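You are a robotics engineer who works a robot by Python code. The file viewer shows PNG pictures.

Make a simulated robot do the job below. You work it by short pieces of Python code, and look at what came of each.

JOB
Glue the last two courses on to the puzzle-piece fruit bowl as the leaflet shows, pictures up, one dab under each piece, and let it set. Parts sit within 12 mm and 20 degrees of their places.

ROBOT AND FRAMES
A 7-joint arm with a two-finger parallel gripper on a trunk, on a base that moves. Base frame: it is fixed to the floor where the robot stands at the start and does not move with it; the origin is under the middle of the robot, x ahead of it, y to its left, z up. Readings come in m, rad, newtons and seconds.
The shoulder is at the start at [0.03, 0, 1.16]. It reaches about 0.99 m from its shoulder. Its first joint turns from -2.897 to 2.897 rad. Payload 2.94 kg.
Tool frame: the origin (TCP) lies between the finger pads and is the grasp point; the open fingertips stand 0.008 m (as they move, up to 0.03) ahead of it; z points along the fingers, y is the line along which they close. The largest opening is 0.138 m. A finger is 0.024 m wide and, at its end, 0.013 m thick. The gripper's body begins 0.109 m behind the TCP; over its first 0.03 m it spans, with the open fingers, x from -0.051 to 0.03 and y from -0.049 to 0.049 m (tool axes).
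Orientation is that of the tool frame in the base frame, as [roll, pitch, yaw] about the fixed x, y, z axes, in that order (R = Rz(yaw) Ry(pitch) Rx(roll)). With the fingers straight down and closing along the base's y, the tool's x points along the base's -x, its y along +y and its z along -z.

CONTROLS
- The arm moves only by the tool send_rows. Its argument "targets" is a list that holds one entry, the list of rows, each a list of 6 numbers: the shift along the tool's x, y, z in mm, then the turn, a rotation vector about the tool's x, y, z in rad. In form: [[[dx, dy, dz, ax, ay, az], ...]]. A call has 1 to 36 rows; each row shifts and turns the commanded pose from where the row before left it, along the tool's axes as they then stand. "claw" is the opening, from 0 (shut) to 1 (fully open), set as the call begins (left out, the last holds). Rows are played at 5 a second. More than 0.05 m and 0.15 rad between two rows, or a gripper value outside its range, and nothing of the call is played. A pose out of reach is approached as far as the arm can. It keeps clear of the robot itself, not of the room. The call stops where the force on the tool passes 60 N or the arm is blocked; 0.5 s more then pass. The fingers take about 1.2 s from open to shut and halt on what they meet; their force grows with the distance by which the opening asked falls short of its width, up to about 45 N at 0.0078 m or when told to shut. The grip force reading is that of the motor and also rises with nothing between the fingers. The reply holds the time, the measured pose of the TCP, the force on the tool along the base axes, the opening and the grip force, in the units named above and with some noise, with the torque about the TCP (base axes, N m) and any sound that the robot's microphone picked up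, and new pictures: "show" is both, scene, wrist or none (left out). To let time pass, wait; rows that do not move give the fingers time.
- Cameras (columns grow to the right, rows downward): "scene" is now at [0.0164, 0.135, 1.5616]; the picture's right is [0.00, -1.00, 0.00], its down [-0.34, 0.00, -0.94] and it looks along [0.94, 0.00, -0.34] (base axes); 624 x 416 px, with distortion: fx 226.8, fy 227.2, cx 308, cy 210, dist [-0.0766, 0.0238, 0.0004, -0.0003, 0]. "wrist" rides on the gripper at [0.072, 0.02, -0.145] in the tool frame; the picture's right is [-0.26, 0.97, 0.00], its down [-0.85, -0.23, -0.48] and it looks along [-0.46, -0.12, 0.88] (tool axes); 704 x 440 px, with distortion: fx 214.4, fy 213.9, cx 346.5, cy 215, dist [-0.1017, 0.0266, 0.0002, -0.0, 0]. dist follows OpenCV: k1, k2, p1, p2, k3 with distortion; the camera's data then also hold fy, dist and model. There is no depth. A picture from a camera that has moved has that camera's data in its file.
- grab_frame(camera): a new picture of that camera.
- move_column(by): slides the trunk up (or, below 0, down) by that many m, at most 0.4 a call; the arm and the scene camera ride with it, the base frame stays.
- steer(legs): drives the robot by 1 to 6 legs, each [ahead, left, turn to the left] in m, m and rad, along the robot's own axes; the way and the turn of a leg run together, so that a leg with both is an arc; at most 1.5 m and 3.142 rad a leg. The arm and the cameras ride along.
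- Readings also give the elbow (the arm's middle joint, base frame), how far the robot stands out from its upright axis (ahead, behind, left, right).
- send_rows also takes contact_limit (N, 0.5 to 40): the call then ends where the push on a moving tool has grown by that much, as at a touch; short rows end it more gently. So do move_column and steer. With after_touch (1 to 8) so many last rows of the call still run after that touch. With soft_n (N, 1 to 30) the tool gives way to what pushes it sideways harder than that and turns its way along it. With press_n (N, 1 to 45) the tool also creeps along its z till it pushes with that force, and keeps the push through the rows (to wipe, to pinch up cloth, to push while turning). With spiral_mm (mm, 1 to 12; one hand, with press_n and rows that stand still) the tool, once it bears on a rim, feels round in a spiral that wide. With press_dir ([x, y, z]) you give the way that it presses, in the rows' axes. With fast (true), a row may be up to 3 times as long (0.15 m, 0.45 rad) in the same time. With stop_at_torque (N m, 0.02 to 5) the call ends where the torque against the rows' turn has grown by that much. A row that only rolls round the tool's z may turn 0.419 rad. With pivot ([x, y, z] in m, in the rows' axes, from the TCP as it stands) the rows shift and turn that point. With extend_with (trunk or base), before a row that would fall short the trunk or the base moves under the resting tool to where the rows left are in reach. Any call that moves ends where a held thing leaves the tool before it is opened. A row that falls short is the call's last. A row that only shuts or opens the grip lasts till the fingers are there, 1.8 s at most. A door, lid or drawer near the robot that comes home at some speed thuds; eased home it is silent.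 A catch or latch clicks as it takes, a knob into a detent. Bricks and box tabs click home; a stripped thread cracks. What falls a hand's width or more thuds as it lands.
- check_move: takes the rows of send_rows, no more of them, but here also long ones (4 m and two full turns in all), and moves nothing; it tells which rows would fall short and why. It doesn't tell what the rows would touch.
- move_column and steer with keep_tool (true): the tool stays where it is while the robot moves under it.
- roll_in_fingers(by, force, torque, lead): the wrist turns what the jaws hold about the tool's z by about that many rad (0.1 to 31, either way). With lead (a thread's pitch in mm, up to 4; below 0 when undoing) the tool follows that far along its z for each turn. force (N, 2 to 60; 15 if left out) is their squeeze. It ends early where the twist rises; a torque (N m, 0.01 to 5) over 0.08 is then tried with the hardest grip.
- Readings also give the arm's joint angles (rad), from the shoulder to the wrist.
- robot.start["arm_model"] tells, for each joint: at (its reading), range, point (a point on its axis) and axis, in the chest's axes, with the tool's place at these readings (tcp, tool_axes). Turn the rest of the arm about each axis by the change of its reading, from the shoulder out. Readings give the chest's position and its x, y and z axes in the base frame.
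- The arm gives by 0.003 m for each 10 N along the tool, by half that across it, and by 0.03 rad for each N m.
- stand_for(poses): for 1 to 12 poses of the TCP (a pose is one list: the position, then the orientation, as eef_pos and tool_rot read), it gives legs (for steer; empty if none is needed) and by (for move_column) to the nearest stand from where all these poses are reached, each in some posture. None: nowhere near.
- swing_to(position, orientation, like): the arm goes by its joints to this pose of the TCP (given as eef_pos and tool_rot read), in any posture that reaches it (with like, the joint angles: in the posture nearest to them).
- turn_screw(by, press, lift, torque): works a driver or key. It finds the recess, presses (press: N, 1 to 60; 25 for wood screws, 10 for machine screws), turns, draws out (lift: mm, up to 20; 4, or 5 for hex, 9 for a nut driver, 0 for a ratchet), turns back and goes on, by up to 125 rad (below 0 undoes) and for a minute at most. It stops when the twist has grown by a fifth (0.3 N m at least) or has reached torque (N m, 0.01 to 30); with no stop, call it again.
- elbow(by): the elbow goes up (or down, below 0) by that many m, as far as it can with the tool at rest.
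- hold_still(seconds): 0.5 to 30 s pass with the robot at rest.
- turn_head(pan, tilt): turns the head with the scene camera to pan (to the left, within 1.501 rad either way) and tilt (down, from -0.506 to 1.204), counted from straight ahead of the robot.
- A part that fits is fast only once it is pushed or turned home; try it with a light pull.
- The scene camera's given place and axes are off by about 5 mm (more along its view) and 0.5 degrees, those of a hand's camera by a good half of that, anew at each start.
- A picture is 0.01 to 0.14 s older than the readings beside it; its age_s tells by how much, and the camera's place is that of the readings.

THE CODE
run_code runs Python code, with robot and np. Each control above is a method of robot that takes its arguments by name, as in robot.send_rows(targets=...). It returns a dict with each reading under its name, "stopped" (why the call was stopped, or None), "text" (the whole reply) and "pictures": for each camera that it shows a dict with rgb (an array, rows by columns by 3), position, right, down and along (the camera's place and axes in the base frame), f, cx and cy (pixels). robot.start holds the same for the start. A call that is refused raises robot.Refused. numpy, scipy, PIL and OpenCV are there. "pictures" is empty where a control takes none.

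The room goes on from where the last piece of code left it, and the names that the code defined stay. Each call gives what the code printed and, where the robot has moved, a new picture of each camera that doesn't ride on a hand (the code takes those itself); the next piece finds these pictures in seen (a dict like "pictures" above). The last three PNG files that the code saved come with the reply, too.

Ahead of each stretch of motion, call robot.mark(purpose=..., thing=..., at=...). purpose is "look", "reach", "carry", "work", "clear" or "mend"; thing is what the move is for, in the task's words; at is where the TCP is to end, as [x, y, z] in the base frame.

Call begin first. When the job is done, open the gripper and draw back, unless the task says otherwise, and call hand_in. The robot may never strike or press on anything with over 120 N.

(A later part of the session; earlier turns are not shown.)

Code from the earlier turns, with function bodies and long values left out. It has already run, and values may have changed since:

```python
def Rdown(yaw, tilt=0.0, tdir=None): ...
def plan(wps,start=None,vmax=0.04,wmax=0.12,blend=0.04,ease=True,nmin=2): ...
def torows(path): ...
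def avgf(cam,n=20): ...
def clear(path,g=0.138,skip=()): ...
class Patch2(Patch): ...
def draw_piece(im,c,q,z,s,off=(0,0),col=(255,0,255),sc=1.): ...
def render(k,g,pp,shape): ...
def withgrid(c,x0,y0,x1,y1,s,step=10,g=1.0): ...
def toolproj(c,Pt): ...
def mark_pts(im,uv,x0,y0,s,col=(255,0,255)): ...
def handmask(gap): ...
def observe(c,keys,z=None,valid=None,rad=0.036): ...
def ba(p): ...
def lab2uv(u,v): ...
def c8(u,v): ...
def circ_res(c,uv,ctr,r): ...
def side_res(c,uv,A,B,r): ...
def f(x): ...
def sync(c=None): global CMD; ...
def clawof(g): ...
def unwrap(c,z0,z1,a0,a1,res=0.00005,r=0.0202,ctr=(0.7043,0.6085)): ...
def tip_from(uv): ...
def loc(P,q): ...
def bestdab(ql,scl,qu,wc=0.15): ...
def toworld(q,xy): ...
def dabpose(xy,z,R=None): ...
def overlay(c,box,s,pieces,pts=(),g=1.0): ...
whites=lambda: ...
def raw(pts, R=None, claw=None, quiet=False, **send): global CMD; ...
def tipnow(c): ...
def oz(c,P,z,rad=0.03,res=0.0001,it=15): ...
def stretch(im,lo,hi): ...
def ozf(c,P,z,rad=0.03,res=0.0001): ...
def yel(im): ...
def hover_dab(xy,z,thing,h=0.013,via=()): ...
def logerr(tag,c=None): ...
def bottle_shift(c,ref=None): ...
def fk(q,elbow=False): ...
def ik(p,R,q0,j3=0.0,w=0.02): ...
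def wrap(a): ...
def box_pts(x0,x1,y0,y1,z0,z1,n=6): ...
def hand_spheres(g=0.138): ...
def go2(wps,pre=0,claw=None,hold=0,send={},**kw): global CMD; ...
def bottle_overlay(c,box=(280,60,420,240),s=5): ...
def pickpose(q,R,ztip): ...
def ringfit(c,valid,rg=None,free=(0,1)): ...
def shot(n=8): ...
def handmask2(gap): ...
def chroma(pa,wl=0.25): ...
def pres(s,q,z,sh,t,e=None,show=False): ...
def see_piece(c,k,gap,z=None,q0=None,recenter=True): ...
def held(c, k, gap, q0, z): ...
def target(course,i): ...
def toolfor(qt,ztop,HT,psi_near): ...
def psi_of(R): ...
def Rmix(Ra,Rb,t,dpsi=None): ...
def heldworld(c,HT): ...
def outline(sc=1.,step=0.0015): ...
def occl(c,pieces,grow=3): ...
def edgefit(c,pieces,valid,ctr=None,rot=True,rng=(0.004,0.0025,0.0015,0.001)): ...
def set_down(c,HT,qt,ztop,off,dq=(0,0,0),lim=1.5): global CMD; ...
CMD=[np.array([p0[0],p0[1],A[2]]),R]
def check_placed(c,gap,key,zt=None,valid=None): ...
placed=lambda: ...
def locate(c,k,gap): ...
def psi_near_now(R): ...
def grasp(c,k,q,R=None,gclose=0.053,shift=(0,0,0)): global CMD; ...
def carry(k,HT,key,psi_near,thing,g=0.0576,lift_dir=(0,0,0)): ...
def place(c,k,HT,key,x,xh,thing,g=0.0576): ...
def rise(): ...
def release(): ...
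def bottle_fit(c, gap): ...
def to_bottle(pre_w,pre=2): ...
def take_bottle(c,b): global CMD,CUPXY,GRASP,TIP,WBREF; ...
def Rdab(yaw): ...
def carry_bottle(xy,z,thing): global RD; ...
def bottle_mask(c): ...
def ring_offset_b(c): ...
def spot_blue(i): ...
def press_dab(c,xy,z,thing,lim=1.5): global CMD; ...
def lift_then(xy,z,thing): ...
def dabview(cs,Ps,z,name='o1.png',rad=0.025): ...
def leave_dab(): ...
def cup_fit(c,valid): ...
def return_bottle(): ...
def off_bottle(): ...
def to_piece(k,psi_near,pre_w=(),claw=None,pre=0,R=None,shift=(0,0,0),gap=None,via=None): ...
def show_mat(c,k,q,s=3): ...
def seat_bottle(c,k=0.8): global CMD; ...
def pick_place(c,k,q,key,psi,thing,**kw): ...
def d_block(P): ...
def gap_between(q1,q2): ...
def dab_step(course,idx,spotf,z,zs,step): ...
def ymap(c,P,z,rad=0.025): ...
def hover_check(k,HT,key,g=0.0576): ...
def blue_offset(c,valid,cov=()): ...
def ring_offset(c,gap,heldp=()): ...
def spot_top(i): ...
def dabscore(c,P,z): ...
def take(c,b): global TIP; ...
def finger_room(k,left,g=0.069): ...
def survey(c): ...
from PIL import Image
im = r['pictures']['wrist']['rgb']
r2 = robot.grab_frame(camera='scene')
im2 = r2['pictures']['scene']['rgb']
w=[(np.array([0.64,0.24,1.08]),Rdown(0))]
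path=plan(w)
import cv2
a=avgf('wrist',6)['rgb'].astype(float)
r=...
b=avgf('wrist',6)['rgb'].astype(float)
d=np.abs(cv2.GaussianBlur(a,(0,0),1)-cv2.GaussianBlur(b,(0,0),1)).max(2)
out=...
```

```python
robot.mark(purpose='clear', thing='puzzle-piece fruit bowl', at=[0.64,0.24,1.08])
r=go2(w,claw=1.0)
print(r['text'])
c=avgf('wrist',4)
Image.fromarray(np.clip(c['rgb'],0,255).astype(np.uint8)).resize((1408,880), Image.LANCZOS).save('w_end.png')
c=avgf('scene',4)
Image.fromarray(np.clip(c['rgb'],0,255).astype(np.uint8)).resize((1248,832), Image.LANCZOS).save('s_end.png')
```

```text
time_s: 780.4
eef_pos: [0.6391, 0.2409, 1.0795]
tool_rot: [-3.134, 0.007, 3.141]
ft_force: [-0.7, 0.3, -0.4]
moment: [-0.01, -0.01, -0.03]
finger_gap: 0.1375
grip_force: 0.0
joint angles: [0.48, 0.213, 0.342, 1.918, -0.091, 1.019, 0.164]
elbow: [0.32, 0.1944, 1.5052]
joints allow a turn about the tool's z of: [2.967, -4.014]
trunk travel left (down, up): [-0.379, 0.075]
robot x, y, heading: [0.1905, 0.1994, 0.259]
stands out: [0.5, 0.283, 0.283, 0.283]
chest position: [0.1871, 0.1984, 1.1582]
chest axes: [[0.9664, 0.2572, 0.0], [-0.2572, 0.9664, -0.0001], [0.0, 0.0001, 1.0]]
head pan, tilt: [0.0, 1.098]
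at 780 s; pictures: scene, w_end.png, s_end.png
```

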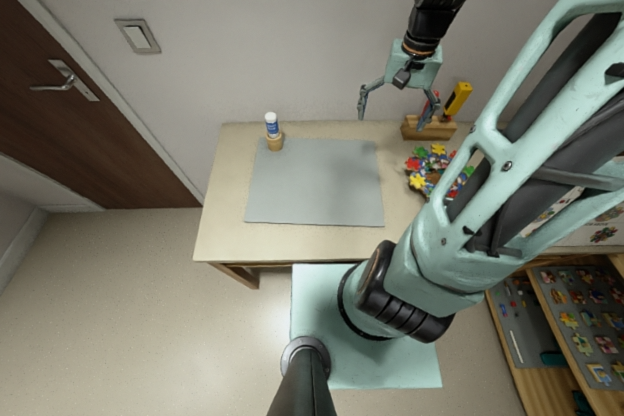

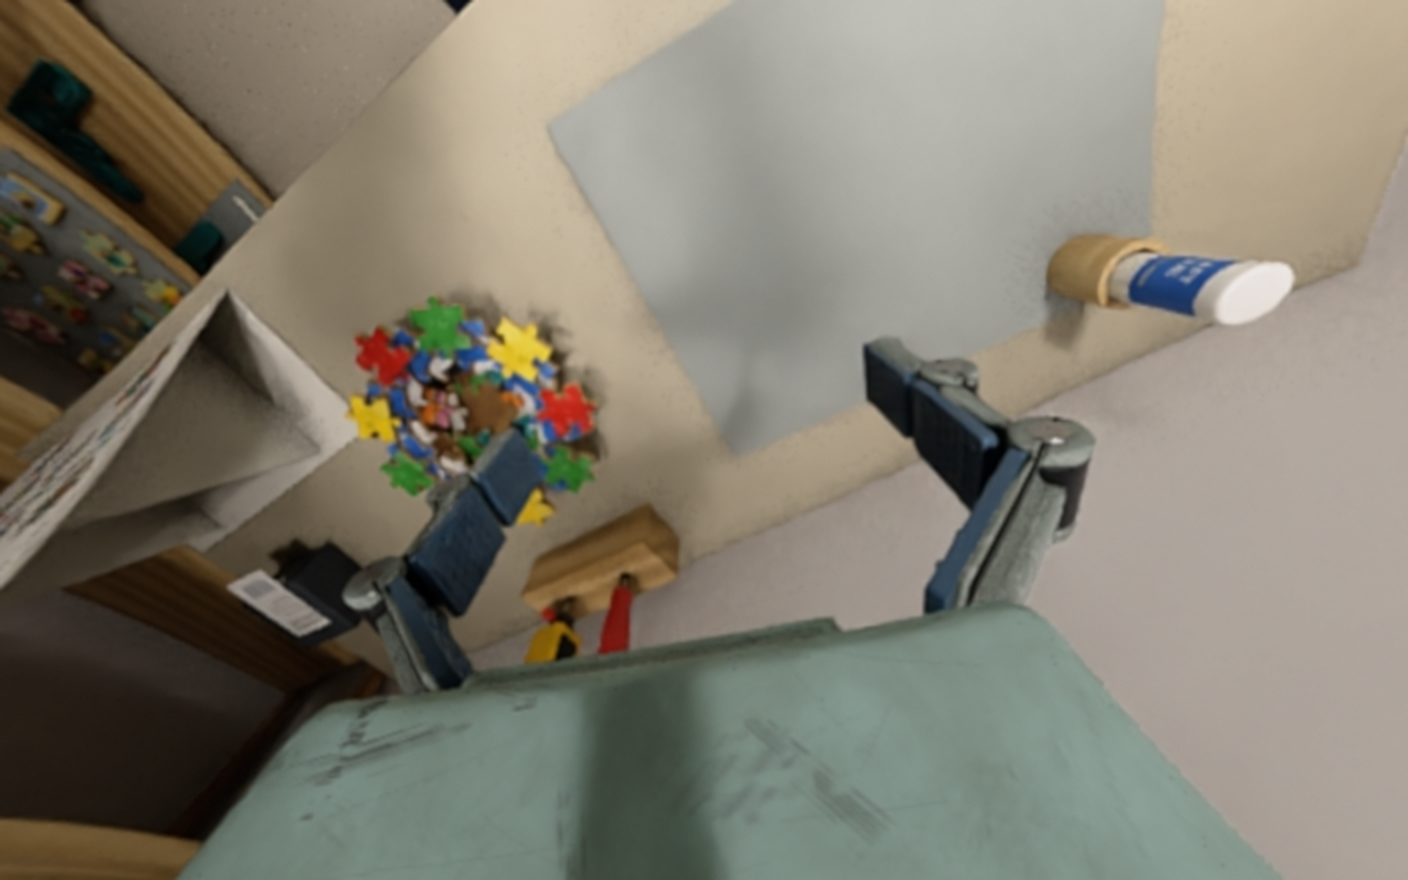

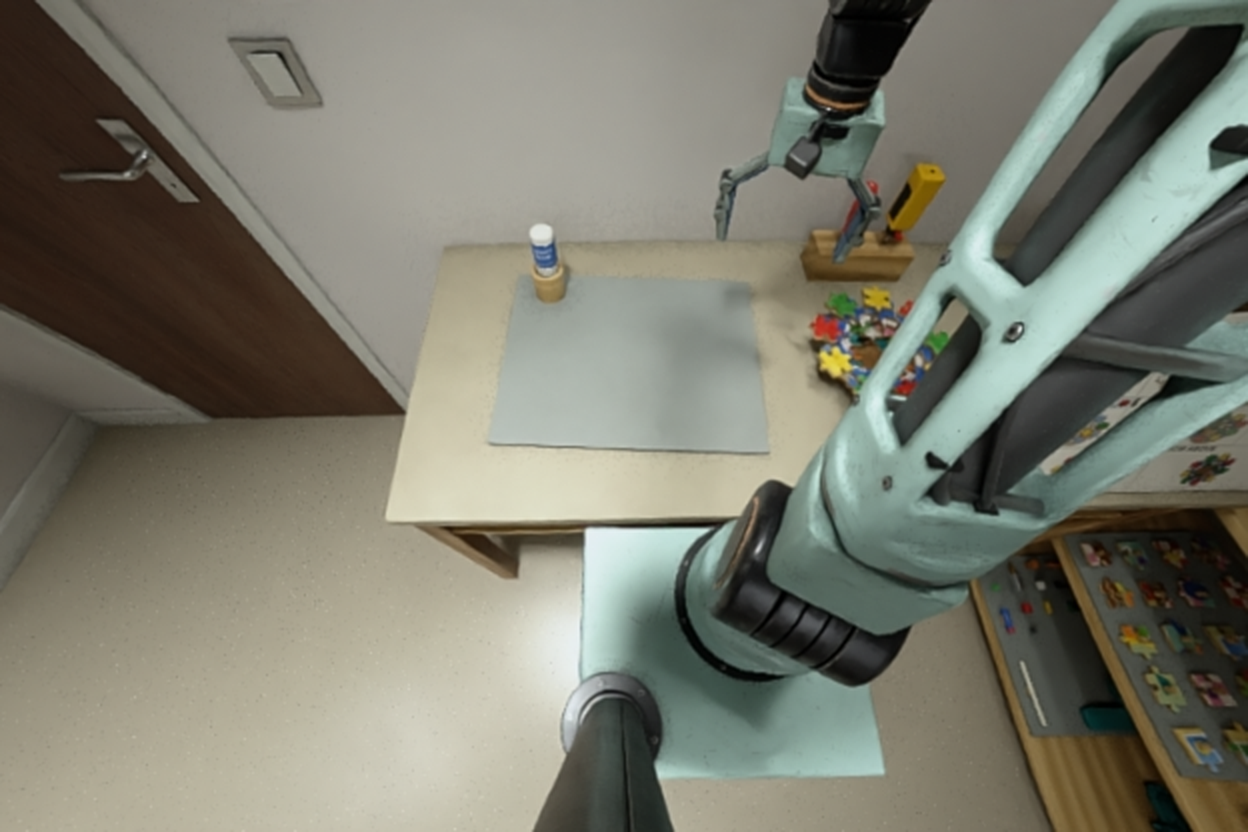

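Request:
hand_in()

```text
Handed in.
```

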